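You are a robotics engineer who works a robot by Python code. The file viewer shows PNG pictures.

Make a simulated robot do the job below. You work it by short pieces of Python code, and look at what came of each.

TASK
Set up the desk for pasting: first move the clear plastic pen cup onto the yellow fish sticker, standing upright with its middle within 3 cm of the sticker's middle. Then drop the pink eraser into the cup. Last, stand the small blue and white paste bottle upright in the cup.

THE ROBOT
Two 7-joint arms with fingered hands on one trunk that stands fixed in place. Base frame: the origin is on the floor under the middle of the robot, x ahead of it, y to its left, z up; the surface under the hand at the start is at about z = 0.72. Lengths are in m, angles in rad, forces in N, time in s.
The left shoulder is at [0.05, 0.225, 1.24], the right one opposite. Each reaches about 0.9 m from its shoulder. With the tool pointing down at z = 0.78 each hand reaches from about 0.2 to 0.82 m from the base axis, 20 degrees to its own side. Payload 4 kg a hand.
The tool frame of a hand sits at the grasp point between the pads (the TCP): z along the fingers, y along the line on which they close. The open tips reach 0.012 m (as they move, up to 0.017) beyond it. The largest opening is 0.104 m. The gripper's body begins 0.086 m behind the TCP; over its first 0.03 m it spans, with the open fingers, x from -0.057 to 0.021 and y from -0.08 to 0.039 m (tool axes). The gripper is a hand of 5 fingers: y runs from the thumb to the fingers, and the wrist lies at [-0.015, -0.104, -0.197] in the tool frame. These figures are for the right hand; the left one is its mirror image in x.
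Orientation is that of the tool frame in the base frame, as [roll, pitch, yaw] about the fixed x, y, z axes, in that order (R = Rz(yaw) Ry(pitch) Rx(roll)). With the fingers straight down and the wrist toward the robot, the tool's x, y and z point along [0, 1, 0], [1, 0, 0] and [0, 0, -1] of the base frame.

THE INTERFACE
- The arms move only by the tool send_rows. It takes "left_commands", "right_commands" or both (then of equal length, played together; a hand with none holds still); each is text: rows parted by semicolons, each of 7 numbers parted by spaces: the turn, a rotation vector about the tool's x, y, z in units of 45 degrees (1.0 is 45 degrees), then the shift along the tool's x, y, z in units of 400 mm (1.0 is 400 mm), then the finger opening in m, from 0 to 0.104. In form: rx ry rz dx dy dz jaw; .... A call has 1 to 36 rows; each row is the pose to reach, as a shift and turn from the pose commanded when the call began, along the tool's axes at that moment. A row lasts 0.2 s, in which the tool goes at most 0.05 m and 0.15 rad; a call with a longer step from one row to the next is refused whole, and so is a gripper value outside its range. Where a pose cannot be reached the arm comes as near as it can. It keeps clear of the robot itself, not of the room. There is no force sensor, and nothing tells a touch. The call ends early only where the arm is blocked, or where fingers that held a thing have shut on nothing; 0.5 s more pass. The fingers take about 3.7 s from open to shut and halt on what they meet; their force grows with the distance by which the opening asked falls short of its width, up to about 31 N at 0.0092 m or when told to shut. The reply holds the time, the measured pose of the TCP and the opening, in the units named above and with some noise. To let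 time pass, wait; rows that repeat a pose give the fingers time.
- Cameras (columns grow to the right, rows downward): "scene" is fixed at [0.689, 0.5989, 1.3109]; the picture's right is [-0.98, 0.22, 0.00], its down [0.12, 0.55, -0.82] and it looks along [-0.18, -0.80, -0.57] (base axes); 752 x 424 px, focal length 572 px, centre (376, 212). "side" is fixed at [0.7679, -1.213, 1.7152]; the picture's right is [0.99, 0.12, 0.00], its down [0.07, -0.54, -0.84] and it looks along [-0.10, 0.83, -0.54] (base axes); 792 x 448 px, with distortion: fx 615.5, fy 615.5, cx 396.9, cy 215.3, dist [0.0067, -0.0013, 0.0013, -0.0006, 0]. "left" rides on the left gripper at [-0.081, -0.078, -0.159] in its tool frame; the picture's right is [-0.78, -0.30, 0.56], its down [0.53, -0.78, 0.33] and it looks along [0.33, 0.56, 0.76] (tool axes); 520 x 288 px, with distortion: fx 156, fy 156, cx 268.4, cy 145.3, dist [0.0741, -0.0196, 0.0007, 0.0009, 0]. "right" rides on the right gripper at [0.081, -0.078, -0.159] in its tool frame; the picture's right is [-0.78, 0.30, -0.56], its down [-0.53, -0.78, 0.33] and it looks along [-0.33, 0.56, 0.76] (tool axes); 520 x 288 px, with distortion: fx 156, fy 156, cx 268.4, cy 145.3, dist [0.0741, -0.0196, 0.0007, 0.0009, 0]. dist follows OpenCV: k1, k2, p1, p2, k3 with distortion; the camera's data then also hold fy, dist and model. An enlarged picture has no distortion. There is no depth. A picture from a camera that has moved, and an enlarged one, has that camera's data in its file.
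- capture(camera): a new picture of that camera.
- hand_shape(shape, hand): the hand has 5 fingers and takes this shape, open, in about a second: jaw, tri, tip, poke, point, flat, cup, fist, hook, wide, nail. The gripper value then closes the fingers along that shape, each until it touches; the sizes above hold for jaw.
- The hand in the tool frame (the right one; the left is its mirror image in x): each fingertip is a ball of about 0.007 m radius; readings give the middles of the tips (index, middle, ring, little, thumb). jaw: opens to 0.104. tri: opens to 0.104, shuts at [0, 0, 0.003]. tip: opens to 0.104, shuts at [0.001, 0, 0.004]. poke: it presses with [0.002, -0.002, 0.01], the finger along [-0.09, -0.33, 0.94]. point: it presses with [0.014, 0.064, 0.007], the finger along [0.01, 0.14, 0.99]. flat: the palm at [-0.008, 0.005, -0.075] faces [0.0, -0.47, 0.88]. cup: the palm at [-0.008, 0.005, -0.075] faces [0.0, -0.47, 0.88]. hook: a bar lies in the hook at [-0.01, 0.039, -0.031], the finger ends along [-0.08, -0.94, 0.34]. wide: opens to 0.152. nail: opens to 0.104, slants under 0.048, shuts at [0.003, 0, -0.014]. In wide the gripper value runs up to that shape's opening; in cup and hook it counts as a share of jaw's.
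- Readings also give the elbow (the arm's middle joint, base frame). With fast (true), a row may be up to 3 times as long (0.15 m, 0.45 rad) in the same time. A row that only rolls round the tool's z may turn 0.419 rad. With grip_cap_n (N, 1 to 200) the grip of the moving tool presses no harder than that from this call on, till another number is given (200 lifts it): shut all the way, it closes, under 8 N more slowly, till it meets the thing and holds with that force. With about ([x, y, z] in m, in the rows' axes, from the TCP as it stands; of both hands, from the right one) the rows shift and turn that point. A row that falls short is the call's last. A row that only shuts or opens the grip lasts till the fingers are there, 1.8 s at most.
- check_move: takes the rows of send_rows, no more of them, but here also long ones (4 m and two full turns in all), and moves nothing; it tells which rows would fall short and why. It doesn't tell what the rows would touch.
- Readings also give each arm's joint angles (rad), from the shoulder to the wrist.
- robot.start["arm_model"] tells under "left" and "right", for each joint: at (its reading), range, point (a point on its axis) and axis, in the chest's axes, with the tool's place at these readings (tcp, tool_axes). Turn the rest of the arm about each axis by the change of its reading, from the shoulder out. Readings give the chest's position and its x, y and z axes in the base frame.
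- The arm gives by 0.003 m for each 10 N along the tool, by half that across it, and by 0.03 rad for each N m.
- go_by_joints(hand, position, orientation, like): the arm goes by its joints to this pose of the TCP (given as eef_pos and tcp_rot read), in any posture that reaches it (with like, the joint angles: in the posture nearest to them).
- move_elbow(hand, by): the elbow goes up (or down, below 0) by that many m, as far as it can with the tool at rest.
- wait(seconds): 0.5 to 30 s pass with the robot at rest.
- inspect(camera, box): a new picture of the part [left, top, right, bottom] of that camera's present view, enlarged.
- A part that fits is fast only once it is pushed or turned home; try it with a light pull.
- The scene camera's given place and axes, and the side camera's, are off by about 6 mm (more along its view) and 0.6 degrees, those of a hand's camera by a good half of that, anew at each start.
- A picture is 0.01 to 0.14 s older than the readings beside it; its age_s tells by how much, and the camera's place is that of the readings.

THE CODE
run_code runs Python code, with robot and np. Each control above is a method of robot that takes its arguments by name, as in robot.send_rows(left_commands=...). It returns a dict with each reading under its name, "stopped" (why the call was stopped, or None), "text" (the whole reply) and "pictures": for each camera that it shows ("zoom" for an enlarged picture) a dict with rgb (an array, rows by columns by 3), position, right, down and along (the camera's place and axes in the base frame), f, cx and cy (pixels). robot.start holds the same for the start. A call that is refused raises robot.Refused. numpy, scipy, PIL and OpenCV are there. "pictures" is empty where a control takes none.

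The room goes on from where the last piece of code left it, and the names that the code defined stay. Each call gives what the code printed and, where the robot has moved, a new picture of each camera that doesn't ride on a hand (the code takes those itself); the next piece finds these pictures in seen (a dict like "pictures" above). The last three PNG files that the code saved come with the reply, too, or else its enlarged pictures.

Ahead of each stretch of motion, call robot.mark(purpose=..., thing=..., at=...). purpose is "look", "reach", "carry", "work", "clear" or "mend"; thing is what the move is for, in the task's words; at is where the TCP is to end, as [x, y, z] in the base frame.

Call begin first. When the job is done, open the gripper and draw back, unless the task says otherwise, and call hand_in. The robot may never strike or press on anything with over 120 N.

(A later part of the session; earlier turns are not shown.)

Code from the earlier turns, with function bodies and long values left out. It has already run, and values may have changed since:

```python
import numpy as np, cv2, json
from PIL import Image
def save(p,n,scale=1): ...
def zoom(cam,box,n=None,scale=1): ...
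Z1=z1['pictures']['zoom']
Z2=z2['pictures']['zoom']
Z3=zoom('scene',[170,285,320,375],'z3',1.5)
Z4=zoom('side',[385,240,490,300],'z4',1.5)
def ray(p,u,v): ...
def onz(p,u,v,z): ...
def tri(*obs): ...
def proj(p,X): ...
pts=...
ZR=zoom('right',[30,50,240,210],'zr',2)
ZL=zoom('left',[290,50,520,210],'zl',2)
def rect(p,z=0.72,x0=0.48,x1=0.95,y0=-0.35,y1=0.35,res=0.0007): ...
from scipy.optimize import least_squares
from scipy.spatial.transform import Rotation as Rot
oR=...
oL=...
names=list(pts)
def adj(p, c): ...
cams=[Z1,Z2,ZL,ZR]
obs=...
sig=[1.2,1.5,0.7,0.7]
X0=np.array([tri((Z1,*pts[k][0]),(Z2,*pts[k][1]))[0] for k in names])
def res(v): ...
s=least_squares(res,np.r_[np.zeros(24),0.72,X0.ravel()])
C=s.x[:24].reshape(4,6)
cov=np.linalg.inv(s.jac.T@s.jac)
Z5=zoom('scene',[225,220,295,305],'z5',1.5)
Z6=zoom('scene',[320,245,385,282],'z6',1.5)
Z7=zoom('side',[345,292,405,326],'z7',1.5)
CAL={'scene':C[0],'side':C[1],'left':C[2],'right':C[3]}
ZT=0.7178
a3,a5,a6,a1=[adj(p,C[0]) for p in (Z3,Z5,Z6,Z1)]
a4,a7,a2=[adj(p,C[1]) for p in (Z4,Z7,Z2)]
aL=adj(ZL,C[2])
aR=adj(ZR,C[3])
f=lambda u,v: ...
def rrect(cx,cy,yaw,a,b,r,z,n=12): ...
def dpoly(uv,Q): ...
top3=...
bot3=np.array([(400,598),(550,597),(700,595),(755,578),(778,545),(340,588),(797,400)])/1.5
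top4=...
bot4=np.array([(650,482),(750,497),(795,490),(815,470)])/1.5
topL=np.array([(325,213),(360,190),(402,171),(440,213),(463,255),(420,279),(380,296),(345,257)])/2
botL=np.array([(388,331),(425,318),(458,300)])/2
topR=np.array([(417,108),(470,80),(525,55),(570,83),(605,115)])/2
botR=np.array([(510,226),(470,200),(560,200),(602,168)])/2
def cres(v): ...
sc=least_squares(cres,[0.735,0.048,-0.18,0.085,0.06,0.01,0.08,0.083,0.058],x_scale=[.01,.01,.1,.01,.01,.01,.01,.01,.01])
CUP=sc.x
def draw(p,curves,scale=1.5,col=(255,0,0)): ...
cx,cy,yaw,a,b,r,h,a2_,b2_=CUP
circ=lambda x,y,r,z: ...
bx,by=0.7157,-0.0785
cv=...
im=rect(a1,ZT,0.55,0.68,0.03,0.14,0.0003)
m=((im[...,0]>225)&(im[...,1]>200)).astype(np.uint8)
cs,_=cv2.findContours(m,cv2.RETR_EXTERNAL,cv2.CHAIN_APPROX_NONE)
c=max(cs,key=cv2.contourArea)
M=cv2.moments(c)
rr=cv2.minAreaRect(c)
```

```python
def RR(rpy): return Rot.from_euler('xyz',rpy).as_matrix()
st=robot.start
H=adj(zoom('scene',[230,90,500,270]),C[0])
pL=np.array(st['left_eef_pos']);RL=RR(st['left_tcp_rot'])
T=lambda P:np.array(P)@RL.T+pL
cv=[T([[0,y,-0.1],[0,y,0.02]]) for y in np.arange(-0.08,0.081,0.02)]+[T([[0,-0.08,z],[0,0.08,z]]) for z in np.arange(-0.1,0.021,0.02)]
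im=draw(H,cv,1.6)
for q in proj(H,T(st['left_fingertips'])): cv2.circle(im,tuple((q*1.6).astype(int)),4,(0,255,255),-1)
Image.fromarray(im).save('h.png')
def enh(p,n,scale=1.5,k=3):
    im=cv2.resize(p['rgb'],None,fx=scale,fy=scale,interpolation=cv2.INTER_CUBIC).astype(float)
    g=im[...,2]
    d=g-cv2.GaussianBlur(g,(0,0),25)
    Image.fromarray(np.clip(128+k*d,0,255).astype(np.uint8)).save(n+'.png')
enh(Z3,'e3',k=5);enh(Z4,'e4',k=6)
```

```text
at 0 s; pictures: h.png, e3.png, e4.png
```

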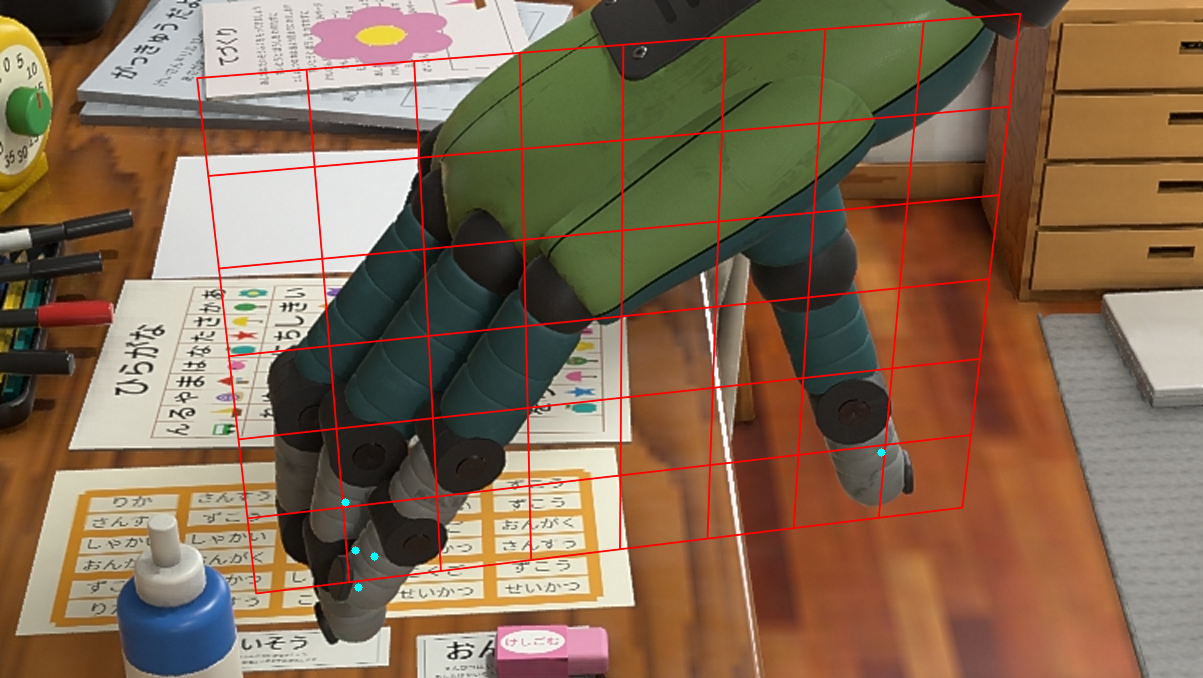

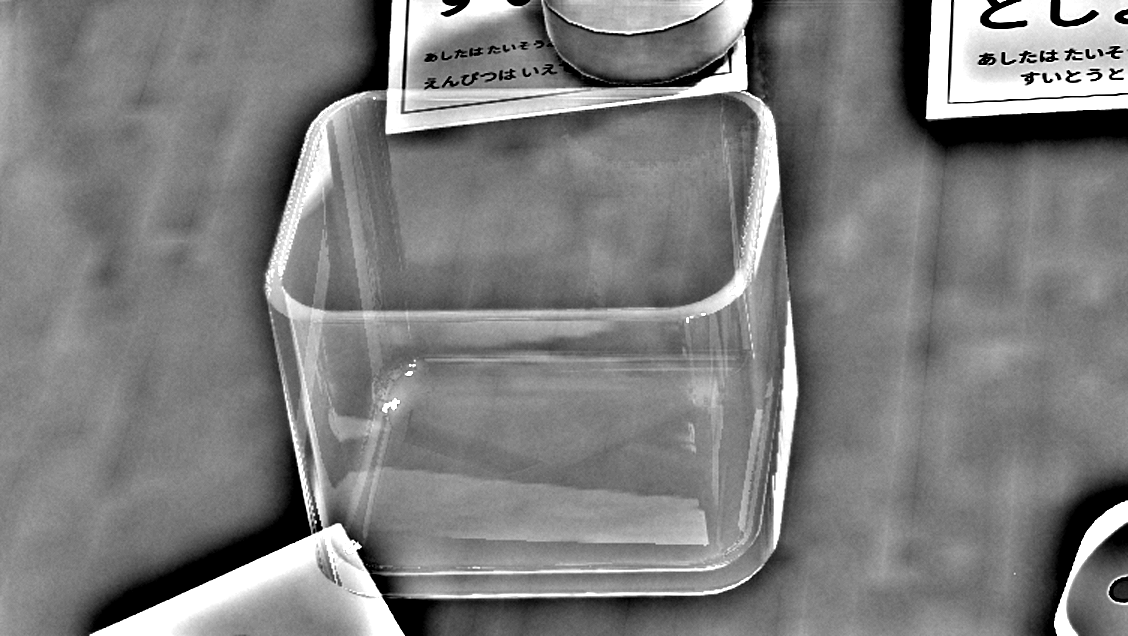

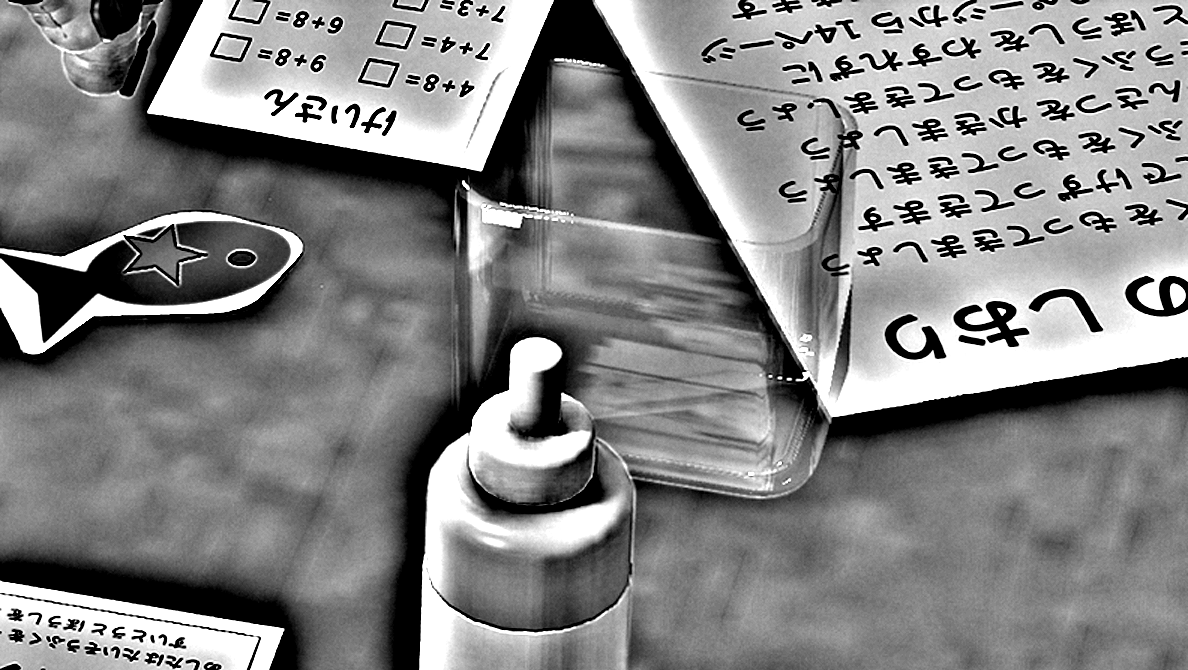

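```python
def tipsW(r,h): return np.array(r[h+'_fingertips'])@RR(r[h+'_tcp_rot']).T+np.array(r[h+'_eef_pos'])
FZ={}
def tile(cam,X,half,size=400):
    base=robot.capture(camera=cam)['pictures'][cam]
    u,v=proj(adj(base,CAL[cam]),X)[0]
    Hh,Ww=base['rgb'].shape[:2]
    p=zoom(cam,[int(max(0,u-half*1.77)),int(max(0,v-half)),int(min(Ww,u+half*1.77)),int(min(Hh,v+half))])
    u,v=proj(adj(p,CAL[cam]),X)[0]
    return p,u,v
def crop(p,u,v,w,size=400):
    s=size/(2*w);A=np.array([[s,0,-s*(u-w)+0.5*s-0.5],[0,s,-s*(v-w)+0.5*s-0.5]])
    q=dict(p);q['rgb']=cv2.warpAffine(p['rgb'],A,(size,size),flags=cv2.INTER_CUBIC)
    q['f']=p['f']*s;q['cx']=(p['cx']-(u-w))*s;q['cy']=(p['cy']-(v-w))*s
    return q
ims=[]
for cam,h in (('scene','left'),('scene','right'),('side','left'),('side','right'),('left','left'),('right','right')):
    X=tipsW(st,h)[4]
    p,u,v=tile(cam,X,36 if cam in('scene','side') else 26)
    d=(X-p['position'])@p['along']
    q=crop(p,u,v,0.02*p['f']/d);FZ[cam,h]=q
    im=q['rgb'].copy();cv2.circle(im,(200,200),70,(255,0,0),1);cv2.circle(im,(200,200),2,(255,0,0),-1);ims.append(im)
Image.fromarray(np.vstack([np.hstack(ims[:3]),np.hstack(ims[3:])])).save('t.png')
r=robot.capture(camera='scene');print(r.keys())
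```

```text
dict_keys(['stopped', 'text', 'taken', 'pictures'])
at 0 s; pictures: t.png
```

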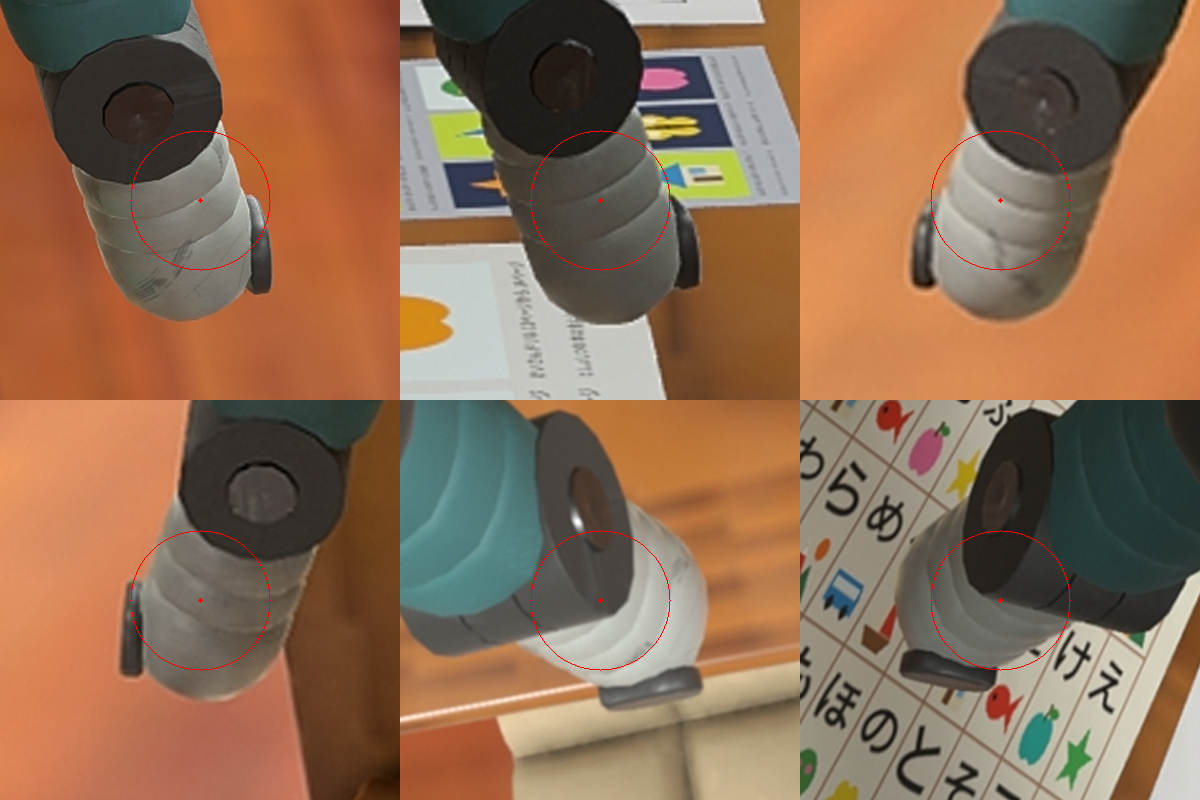

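```python
fo={('scene','left'):(182,251),('scene','right'):(208,254),('side','left'):(204,251),('side','right'):(213,230),('left','left'):(238,208),('right','right'):(166,200)}
ci={'scene':0,'side':1,'left':2,'right':3}
R0=np.array([[0,1,0],[1,0,0],[0,0,-1.]])
def res2(v):
    r=[res(v[:-3])];C_=v[:24].reshape(4,6);t=v[-3:]
    for (cam,h),uv in fo.items():
        tt=t*np.array([1 if h=='right' else -1,1,1])
        X=RR(st[h+'_tcp_rot'])@tt+np.array(st[h+'_eef_pos'])
        r.append((proj(adj(FZ[cam,h],C_[ci[cam]]),X)[0]-uv)/7)
    r.append((t-[0,-0.06,0.004])/[0.001,0.001,0.002])
    return np.concatenate(r)
s2=least_squares(res2,np.r_[s.x,0,-0.06,0.005])
C=s2.x[:24].reshape(4,6);print(C,s2.x[24],s2.x[-3:],s2.cost)
cov=np.linalg.inv(s2.jac.T@s2.jac);print(np.sqrt(np.diag(cov))[24:31])
for k,X in zip(names,s2.x[25:-3].reshape(-1,3)):print(k,X)
CAL={k:C[i] for k,i in ci.items()};ZT=s2.x[24]
a3,a5,a6,a1=[adj(p,C[0]) for p in (Z3,Z5,Z6,Z1)]
a4,a7,a2=[adj(p,C[1]) for p in (Z4,Z7,Z2)]
aL=adj(ZL,C[2]);aR=adj(ZR,C[3])
sc=least_squares(cres,CUP,x_scale=[.01,.01,.1,.01,.01,.01,.01,.01,.01]);CUP=sc.x;print('cup',CUP,sc.cost)
print('inner top',onz(a3,*f(550,97),ZT+CUP[6]),onz(a3,*f(510,311),ZT+CUP[6]))
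print('inner floor',onz(a3,*f(585,357),ZT+.006),onz(a3,*f(550,570),ZT+.006))
for a,b in (((305,195),(604,383)),((621,186),(370,337)),((625,336),(429,223)),((303,343),(656,267))):
    print(tri((a6,*f(*a)),(a7,*f(*b))))
print('ends',onz(a6,*f(805,270),ZT+.009),onz(a6,*f(292,290),ZT+.009))
```

```text
[[ 0.0004  0.0019 -0.0092  0.0079 -0.0033  0.0019]
 [ 0.0009  0.0058  0.0019 -0.0019 -0.0008 -0.0061]
 [ 0.0023  0.0033  0.0046  0.0003 -0.0018  0.0046]
 [ 0.0012 -0.0016  0.0015  0.0009 -0.0006 -0.0051]] 0.7183033847288565 [ 0.0005 -0.0598  0.0058] 17.4113639584197
[0.0021 0.0013 0.001  0.0021 0.0013 0.001  0.0021]
eye [0.6352 0.0951 0.7184]
star [0.6156 0.0946 0.7183]
c1 [ 0.653  -0.0863  0.7182]
c2 [ 0.5488 -0.0726  0.7183]
c3 [ 0.5551 -0.025   0.7182]
c4 [ 0.6589 -0.0384  0.7183]
tip [ 0.7149 -0.079   0.8331]
green [0.778  0.0506 0.7193]
tail1 [0.5901 0.0515 0.7182]
tail2 [0.5714 0.0906 0.7184]
cup [ 0.7345  0.0486 -0.1842  0.0841  0.059   0.0106  0.0746  0.0823  0.0529] 30.826298236970345
inner top [0.7293 0.0218 0.7929] [0.7374 0.0752 0.7929]
inner floor [0.7309 0.0217 0.7243] [0.7388 0.0738 0.7243]
(array([ 0.5843, -0.1175,  0.7298]), [0.00033905038336309423, 0.0003390503833629309])
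(array([ 0.5549, -0.1128,  0.7298]), [0.00023797331766786472, 0.00023797331766782167])
(array([ 0.5586, -0.0912,  0.7298]), [0.00028700884773305216, 0.0002870088477329159])
(array([ 0.5877, -0.096 ,  0.7299]), [0.00014853093958632182, 0.00014853093958628875])
ends [ 0.5396 -0.1002  0.7273] [ 0.5869 -0.107   0.7273]
at 0 s; pictures: none, as the robot has not moved
```

```python
from scipy.spatial.transform import Slerp
def ORI(yaw,pitch=0,roll=0):
    # yaw: heading of tool y; pitch: about tool x ; roll: about tool y
    return Rot.from_euler('z',yaw).as_matrix()@R0@Rot.from_euler('x',pitch).as_matrix()@Rot.from_euler('y',roll).as_matrix()
CMD={h:dict(p=np.array(st['arm_model'][h]['tcp'])+[0,0,1.24],R=R0.copy(),j=0.104) for h in('left','right')}
def bez(P,t):
    P=[np.array(p,float) for p in P]
    while len(P)>1: P=[(1-t)*a+t*b for a,b in zip(P[:-1],P[1:])]
    return P[0]
def path(start,ctrl,R1=None,j1=None,n=None,v=0.04,w=0.13,rspan=(0,1),jspan=(0,1),ease=0.7):
    p0,Ra,j0=start['p'],start['R'],start['j']
    R1=Ra if R1 is None else R1;j1=j0 if j1 is None else j1
    ts=np.linspace(0,1,400);Q=np.array([bez([p0]+list(ctrl),t) for t in ts])
    S=np.r_[0,np.cumsum(np.linalg.norm(np.diff(Q,axis=0),axis=1))]+ts*1e-9
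    sl=Slerp([0,1],Rot.from_matrix([Ra,R1]))
    for m in ([n] if n else range(1,60)):
        out=[]
        for u in np.arange(1,m+1)/m:
            e=ease*(3*u*u-2*u**3)+(1-ease)*u
            p=np.array([np.interp(e*S[-1],S,Q[:,k]) for k in range(3)])
            a=np.clip((e-rspan[0])/(rspan[1]-rspan[0]),0,1);b=np.clip((u-jspan[0])/(jspan[1]-jspan[0]),0,1)
            out.append(dict(p=p,R=sl(a).as_matrix(),j=j0+(j1-j0)*b))
        al=[start]+out
        if n or all(np.linalg.norm(x['p']-y['p'])<=v and Rot.from_matrix(x['R'].T@y['R']).magnitude()<=w for x,y in zip(al[:-1],al[1:])): return out
def rows(h,ps):
    c=CMD[h]
    return '; '.join(' '.join('%.5f'%x for x in np.r_[Rot.from_matrix(c['R'].T@q['R']).as_rotvec()/(np.pi/4),c['R'].T@(q['p']-c['p'])/0.4,q['j']]) for q in ps)
LAST=st
def show(r,h):
    print(h,'t',r['time_s'],'stopped',r['stopped'],'pos',r[h+'_eef_pos'],'rot',r[h+'_tcp_rot'],'w',r[h+'_width']);print('  cmd',CMD[h]['p'],'tips',r[h+'_fingertips']);print('  q',r[h+'_joint angles'],'elbow',r[h+'_elbow'])
def go(h,ps,**kw):
    global LAST
    r=robot.send_rows(**{h+'_commands':rows(h,ps)},**kw);CMD[h]=dict(ps[-1]);LAST=r;show(r,h)
    if r['stopped']: print(r['text'])
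    return r
def chk(h,ps):
    r=robot.check_move(**{h+'_commands':rows(h,ps)});print(r['text']);return r
P=lambda p,R,j:dict(p=np.array(p,float),R=R,j=j)
cy_=CUP[2]
chk('left',[P([.7345,.0486,.85],ORI(cy_),.104),P([.7345,.0486,.785],ORI(cy_),.104),P([.72,.053,.82],ORI(cy_),.104),P([.613,.087,.82],ORI(cy_),.104),P([.613,.087,.785],ORI(cy_),.104),P([.613,.087,.85],ORI(cy_),.104),P([.5,.33,.97],ORI(0),.104)])
ey=np.pi/2-0.162
chk('right',[P([.563,-.103,.80],ORI(ey),.05),P([.563,-.103,.733],ORI(ey),.05),P([.563,-.09,.83],ORI(ey),.05),P([.637,.083,.84],ORI(cy_),.05),P([.637,.083,.81],ORI(cy_),.05),P([.59,.09,.81],ORI(cy_),.05),P([.715,-.079,.87],ORI(0),.05),P([.715,-.079,.81],ORI(0),.05),P([.70,-.05,.91],ORI(0),.05),P([.627,.085,.91],ORI(0.3),.05),P([.627,.085,.815],ORI(0.3),.05)])
robot.mark(purpose='reach',thing='clear plastic pen cup',at=[0.7345,0.0486,0.785])
r=robot.hand_shape(shape='tri',hand='left');show(r,'left');LAST=r
```

```text
every row is in reach
left fingertips at the last pose, as now bent (base frame): [[0.558, 0.324, 0.967], [0.559, 0.341, 0.966], [0.56, 0.358, 0.97], [0.557, 0.373, 0.989], [0.441, 0.33, 0.968]]
every row is in reach
right fingertips at the last pose, as now bent (base frame): [[0.681, 0.108, 0.812], [0.687, 0.092, 0.811], [0.692, 0.076, 0.815], [0.694, 0.061, 0.834], [0.571, 0.068, 0.813]]
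left t 0.9 stopped None pos [0.6034, 0.2226, 1.0427] rot [3.14, 0.002, 1.571] w 0.1016
  cmd [0.604  0.2224 1.0418] tips [[-0.0098, 0.0583, 0.0029], [0.0086, 0.0585, 0.0038], [0.0254, -0.0083, -0.05], [0.0369, -0.0097, -0.056], [0.0004, -0.0592, 0.0017]]
  q [0.93, 0.679, -0.681, 1.819, 0.702, -1.597, 0.681] elbow [0.281, 0.4337, 1.0857]
at 1 s; pictures: scene, side
```

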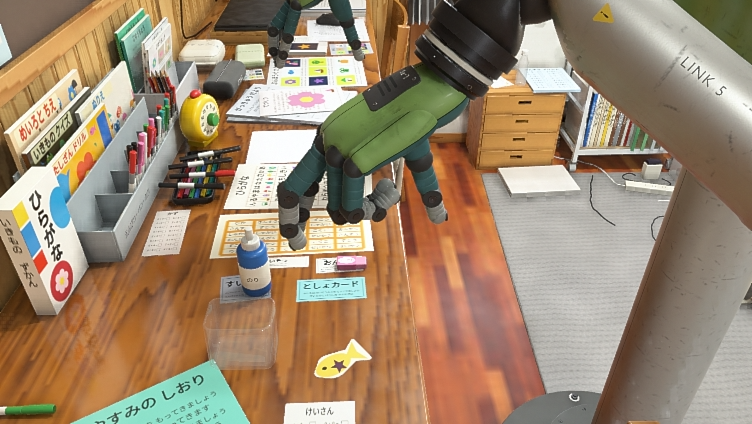

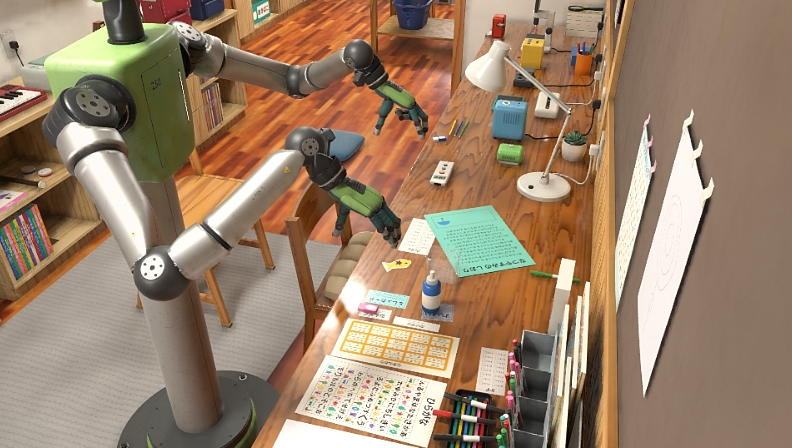

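```python
robot.mark(purpose='reach',thing='clear plastic pen cup',at=[0.7345,0.0486,0.785])
r=go('left',path(CMD['left'],[[0.7345,0.0486,0.95],[0.7345,0.0486,0.818]],ORI(cy_)))
def cupc(cp=None,dz=0):
    cx,cy,yaw,a,b,r_,h,a2_,b2_=CUP if cp is None else cp
    return [rrect(cx,cy,yaw,a,b,r_,ZT+h+dz),rrect(cx,cy,yaw,a2_,b2_,r_,ZT+dz)]
def look(cam,X,half,n=None,scale=1.5,curves=[]):
    base=robot.capture(camera=cam)['pictures'][cam]
    X=np.array(X);u,v=proj(adj(base,CAL[cam]),X)[0];d=(X-base['position'])@base['along'];hp=half*base['f']/d
    Hh,Ww=base['rgb'].shape[:2]
    p=adj(zoom(cam,[int(max(0,u-hp*1.77)),int(max(0,v-hp)),int(min(Ww,u+hp*1.77)),int(min(Hh,v+hp))]),CAL[cam])
    if n: Image.fromarray(draw(p,curves,scale)).save(n+'.png')
    return p
X=[0.7345,0.0486,0.80]
A=look('scene',X,0.075,'a',curves=cupc());B=look('side',X,0.075,'b',curves=cupc());D=look('left',X,0.08,'c',2,curves=cupc())
```

```text
left t 3.8 stopped None pos [0.7342, 0.0478, 0.8178] rot [-3.136, 0.001, 1.388] w 0.1016
  cmd [0.7345 0.0486 0.818 ] tips [[-0.0098, 0.0583, 0.0029], [0.0086, 0.0585, 0.0038], [0.0239, -0.0077, -0.0554], [0.0358, -0.0081, -0.0627], [-0.0003, -0.0599, 0.0016]]
  q [0.965, 0.075, -0.902, 0.791, 0.482, -0.913, 0.44] elbow [0.3452, 0.237, 1.0528]
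at 4 s; pictures: scene, side, a.png, b.png, c.png
```

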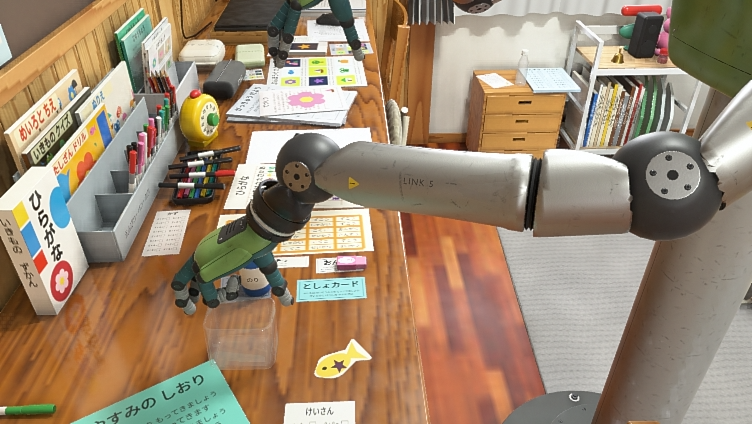

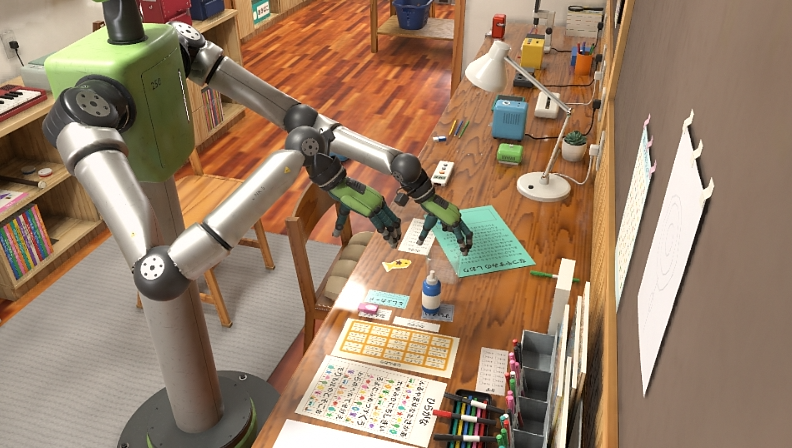

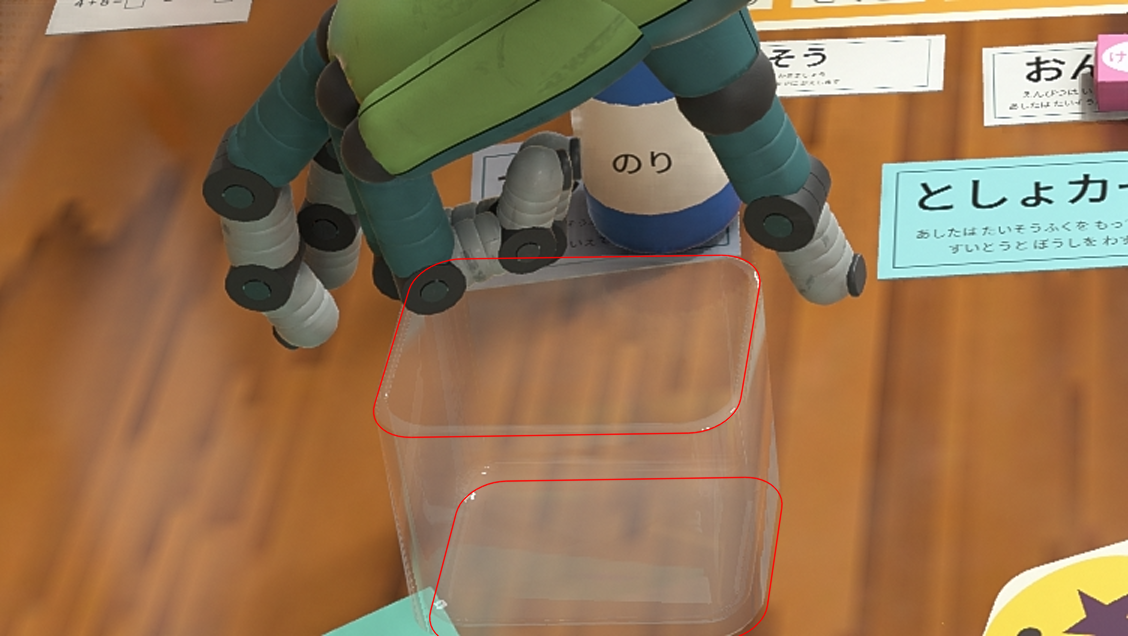

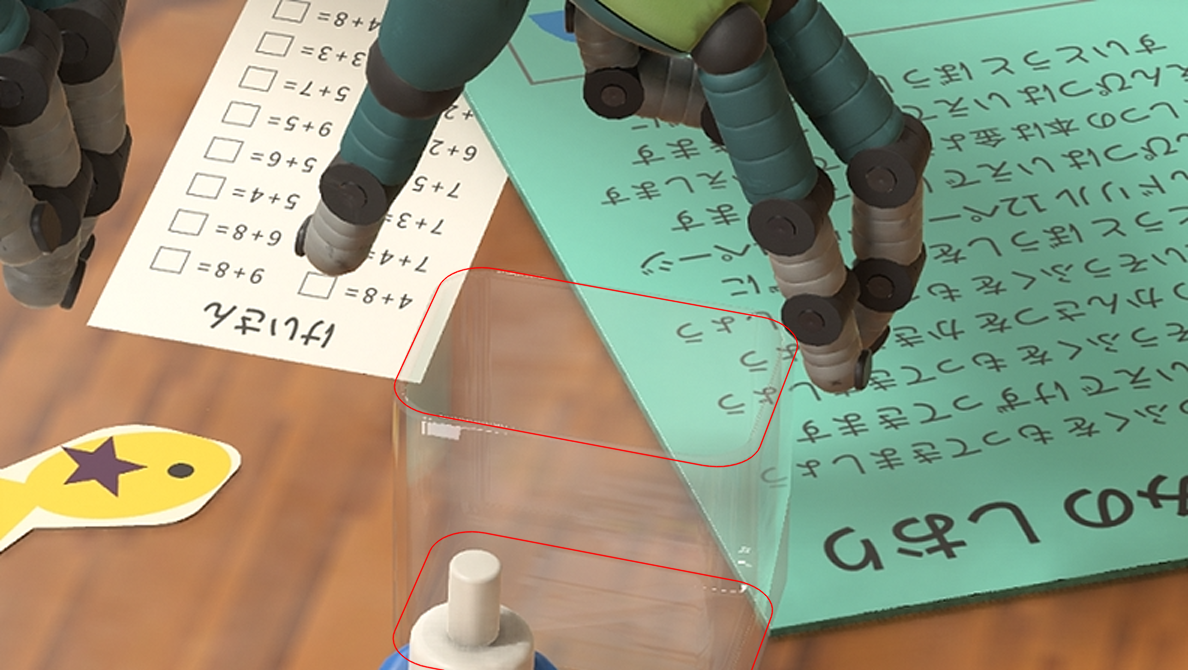

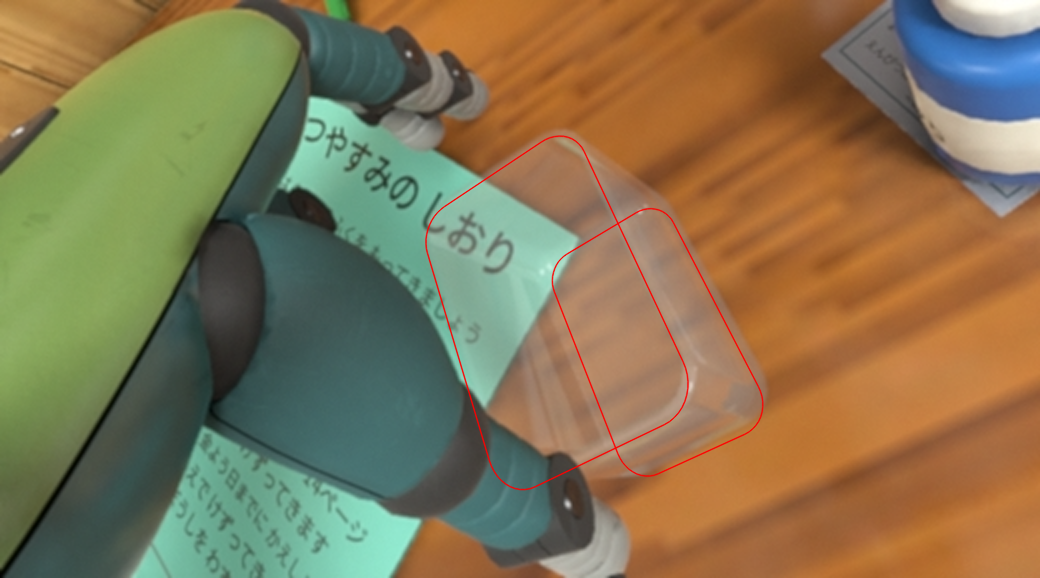

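```python
robot.mark(purpose='reach',thing='clear plastic pen cup',at=[0.7355,0.0486,0.784])
ps=path(CMD['left'],[[0.7355,0.0486,0.784]],n=4)
ps+=[P(ps[-1]['p'],ps[-1]['R'],0.070)]
r=go('left',ps,grip_cap_n=9)
X=[0.7345,0.0486,0.775]
A=look('scene',X,0.075,'a',curves=cupc());B=look('side',X,0.075,'b',curves=cupc());D=look('left',X,0.08,'c',2,curves=cupc())
```

```text
left t 6.1 stopped None pos [0.7346, 0.0494, 0.7842] rot [-3.137, 0.001, 1.388] w 0.0807
  cmd [0.7355 0.0486 0.784 ] tips [[-0.0088, 0.0466, 0.0044], [0.0084, 0.0467, 0.0043], [0.0251, -0.0063, -0.0604], [0.0347, -0.007, -0.0657], [0.0001, -0.0494, 0.0037]]
  q [0.953, 0.033, -0.901, 0.661, 0.476, -0.81, 0.41] elbow [0.347, 0.2223, 1.0476]
at 6 s; pictures: scene, side, a.png, b.png, c.png
```

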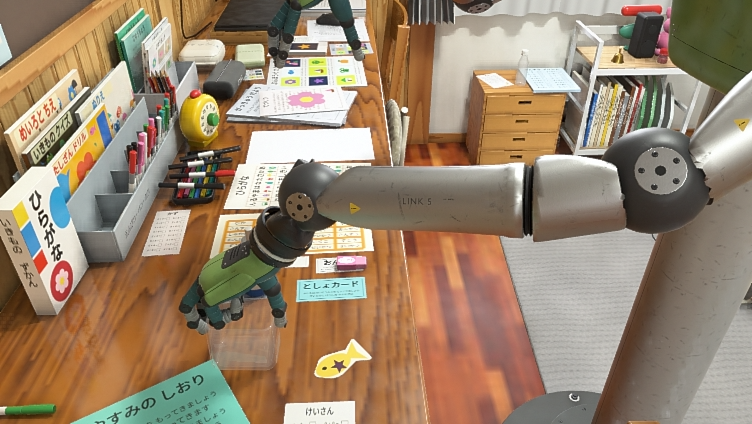

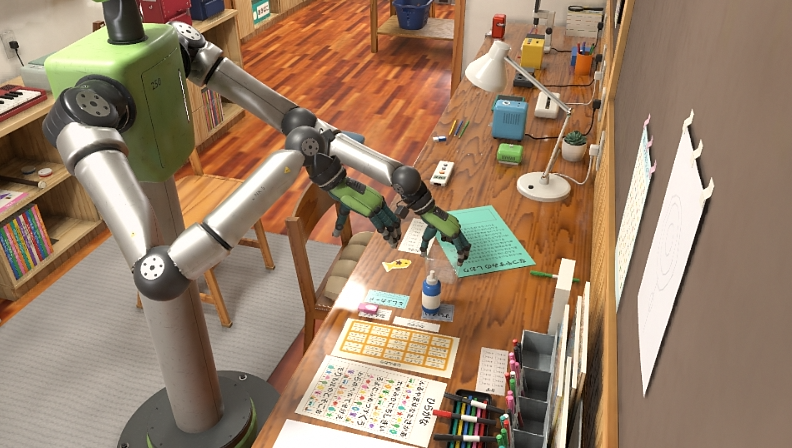

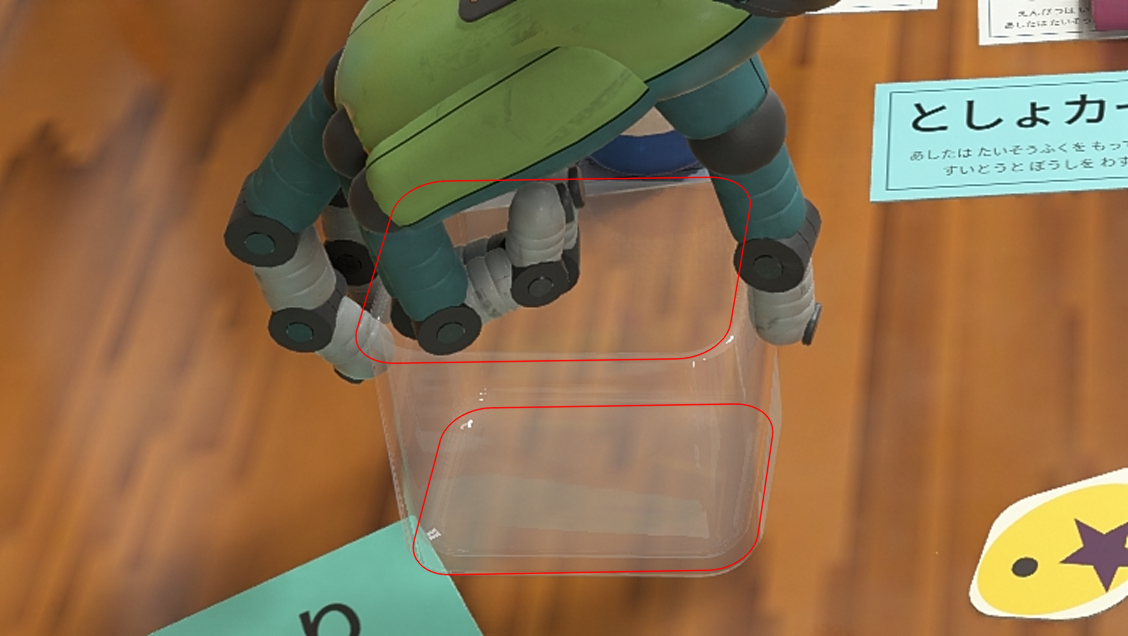

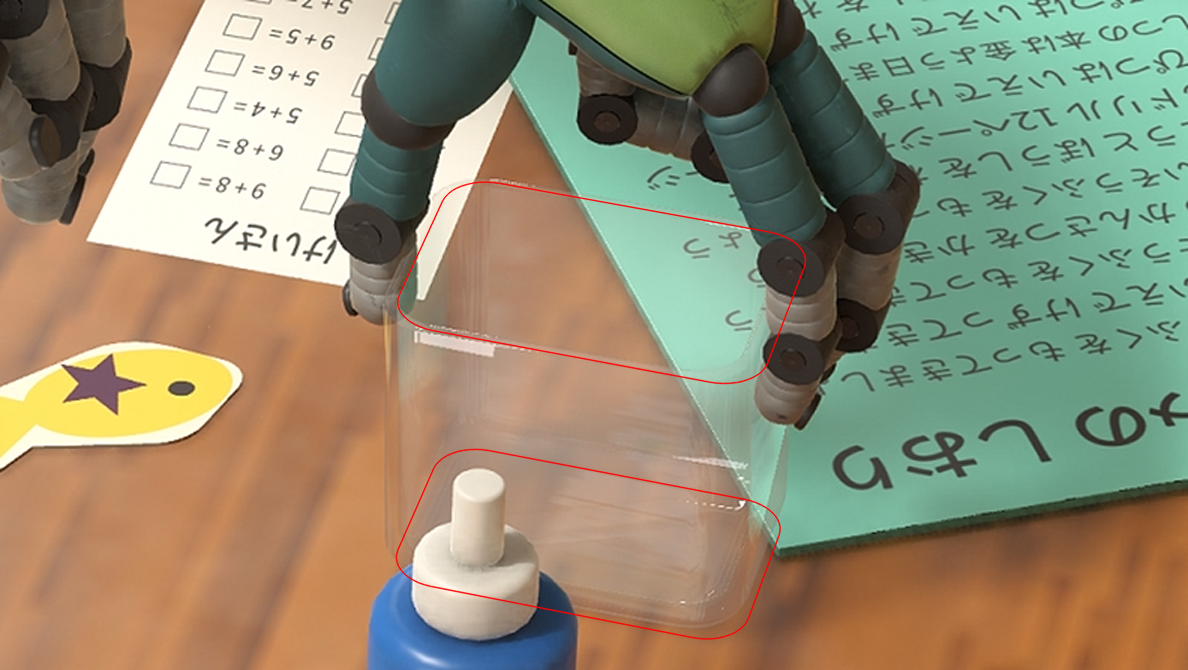

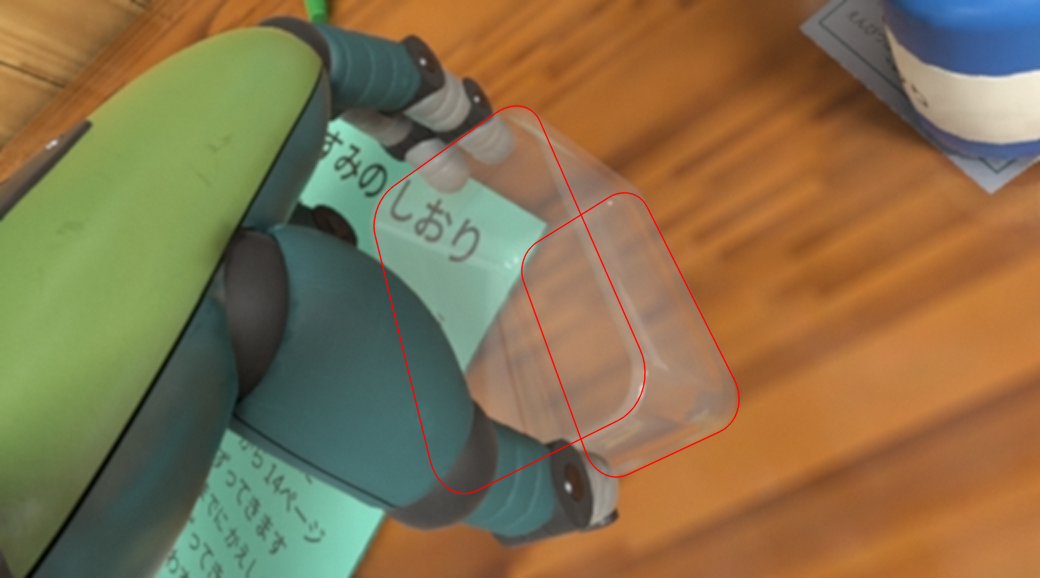

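```python
tgt=[0.615,0.0865,0.7838]
robot.mark(purpose='carry',thing='clear plastic pen cup',at=tgt)
ps=path(CMD['left'],[[0.7355,0.0486,0.835],[0.675,0.067,0.83],[tgt[0],tgt[1],0.835],[tgt[0],tgt[1],0.789]],v=0.028,ease=0.85)
ps+=path(ps[-1],[tgt],n=2)
r=go('left',ps)
CUP2=CUP.copy();CUP2[:2]=[0.612,0.087]
X=[0.613,0.087,0.76]
A=look('scene',X,0.075,'a',curves=cupc(CUP2));B=look('side',X,0.075,'b',curves=cupc(CUP2));D=look('left',X,0.08,'c',2,curves=cupc(CUP2))
```

```text
left t 8.6 stopped None pos [0.6151, 0.0864, 0.7844] rot [-3.137, 0.001, 1.388] w 0.0795
  cmd [0.615  0.0865 0.7838] tips [[-0.0088, 0.0466, 0.0044], [0.0084, 0.0467, 0.0043], [0.0248, -0.005, -0.065], [0.0372, -0.0055, -0.0714], [0.0001, -0.0494, 0.0037]]
  q [0.681, 0.377, -0.949, 1.415, 0.363, -1.063, 0.675] elbow [0.2648, 0.3361, 0.9912]
at 9 s; pictures: scene, side, a.png, b.png, c.png
```

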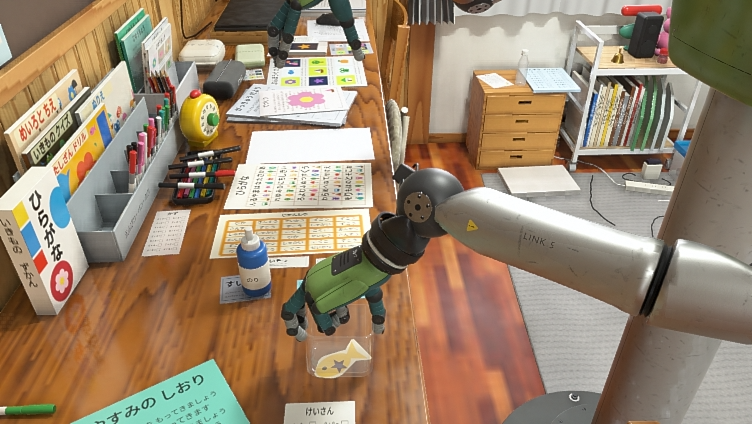

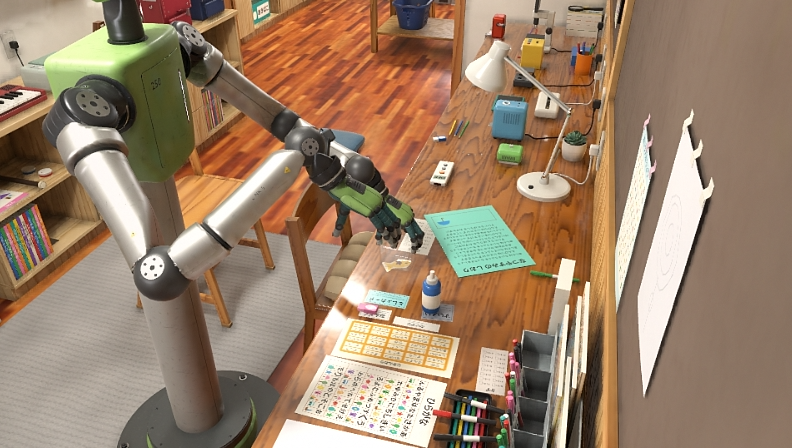

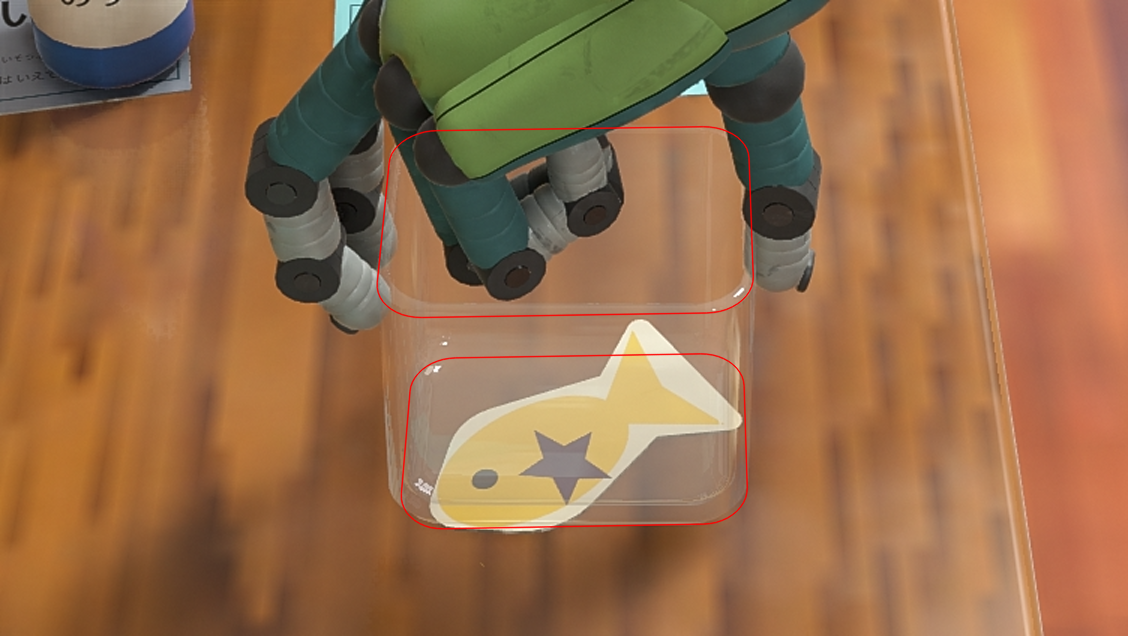

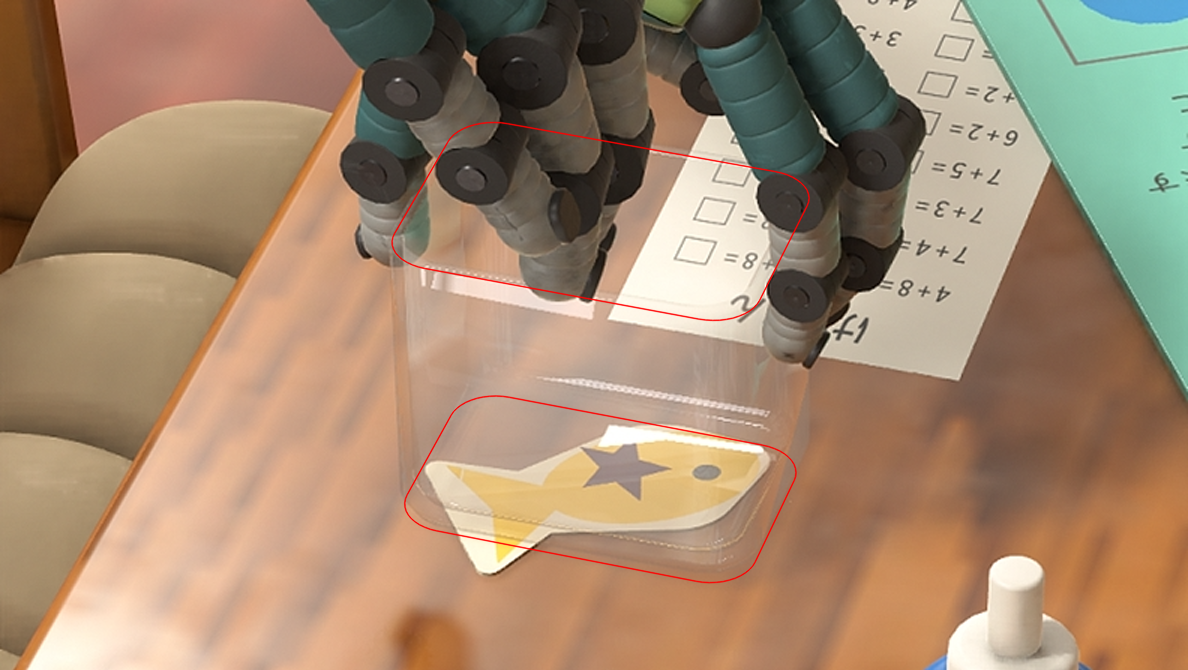

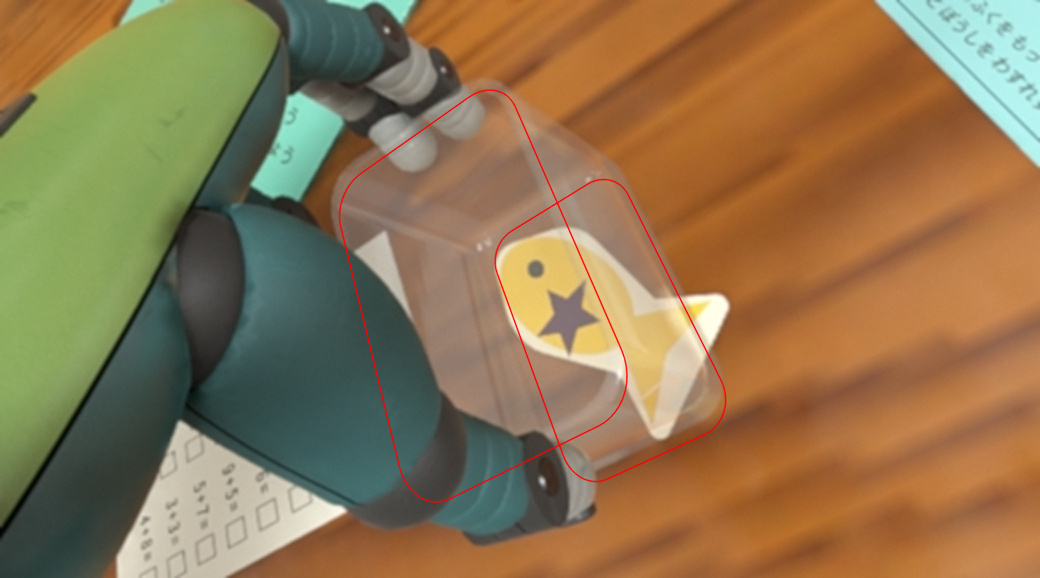

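```python
robot.mark(purpose='carry',thing='clear plastic pen cup',at=[0.615,0.0865,0.7825])
r=go('left',[P([0.615,0.0865,0.7825],CMD['left']['R'],0.070)])
park=[0.50,0.34,0.98]
robot.mark(purpose='clear',thing='clear plastic pen cup',at=park)
ps=[P(CMD['left']['p'],CMD['left']['R'],0.104)]
ps+=path(ps[-1],[[0.615,0.0865,0.86],[0.615,0.0865,0.92],park],ORI(0),rspan=(0.3,1))
r=go('left',ps)
A=look('scene',X,0.06,'a',curves=cupc(CUP2));B=look('side',X,0.06,'b',curves=cupc(CUP2));enh(A,'c',k=5)
```

```text
left t 8.9 stopped None pos [0.6151, 0.0863, 0.7841] rot [-3.137, 0.001, 1.388] w 0.0797
  cmd [0.615  0.0865 0.7825] tips [[-0.0088, 0.0466, 0.0044], [0.0084, 0.0467, 0.0043], [0.0248, -0.005, -0.065], [0.0372, -0.0055, -0.0714], [0.0001, -0.0494, 0.0037]]
  q [0.681, 0.375, -0.949, 1.414, 0.363, -1.063, 0.675] elbow [0.2674, 0.3336, 0.99]
left t 14.1 stopped None pos [0.5, 0.3393, 0.9807] rot [-3.138, -0.003, 1.571] w 0.0989
  cmd [0.5  0.34 0.98] tips [[-0.0088, 0.0599, 0.003], [0.0089, 0.0594, 0.0044], [0.0248, -0.0069, -0.0566], [0.0359, -0.0092, -0.0628], [0.0004, -0.0601, 0.0005]]
  q [0.497, 1.192, -0.517, 2.098, 0.873, -1.25, 0.719] elbow [0.1345, 0.5465, 1.1262]
at 14 s; pictures: scene, side, a.png, b.png, c.png
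```

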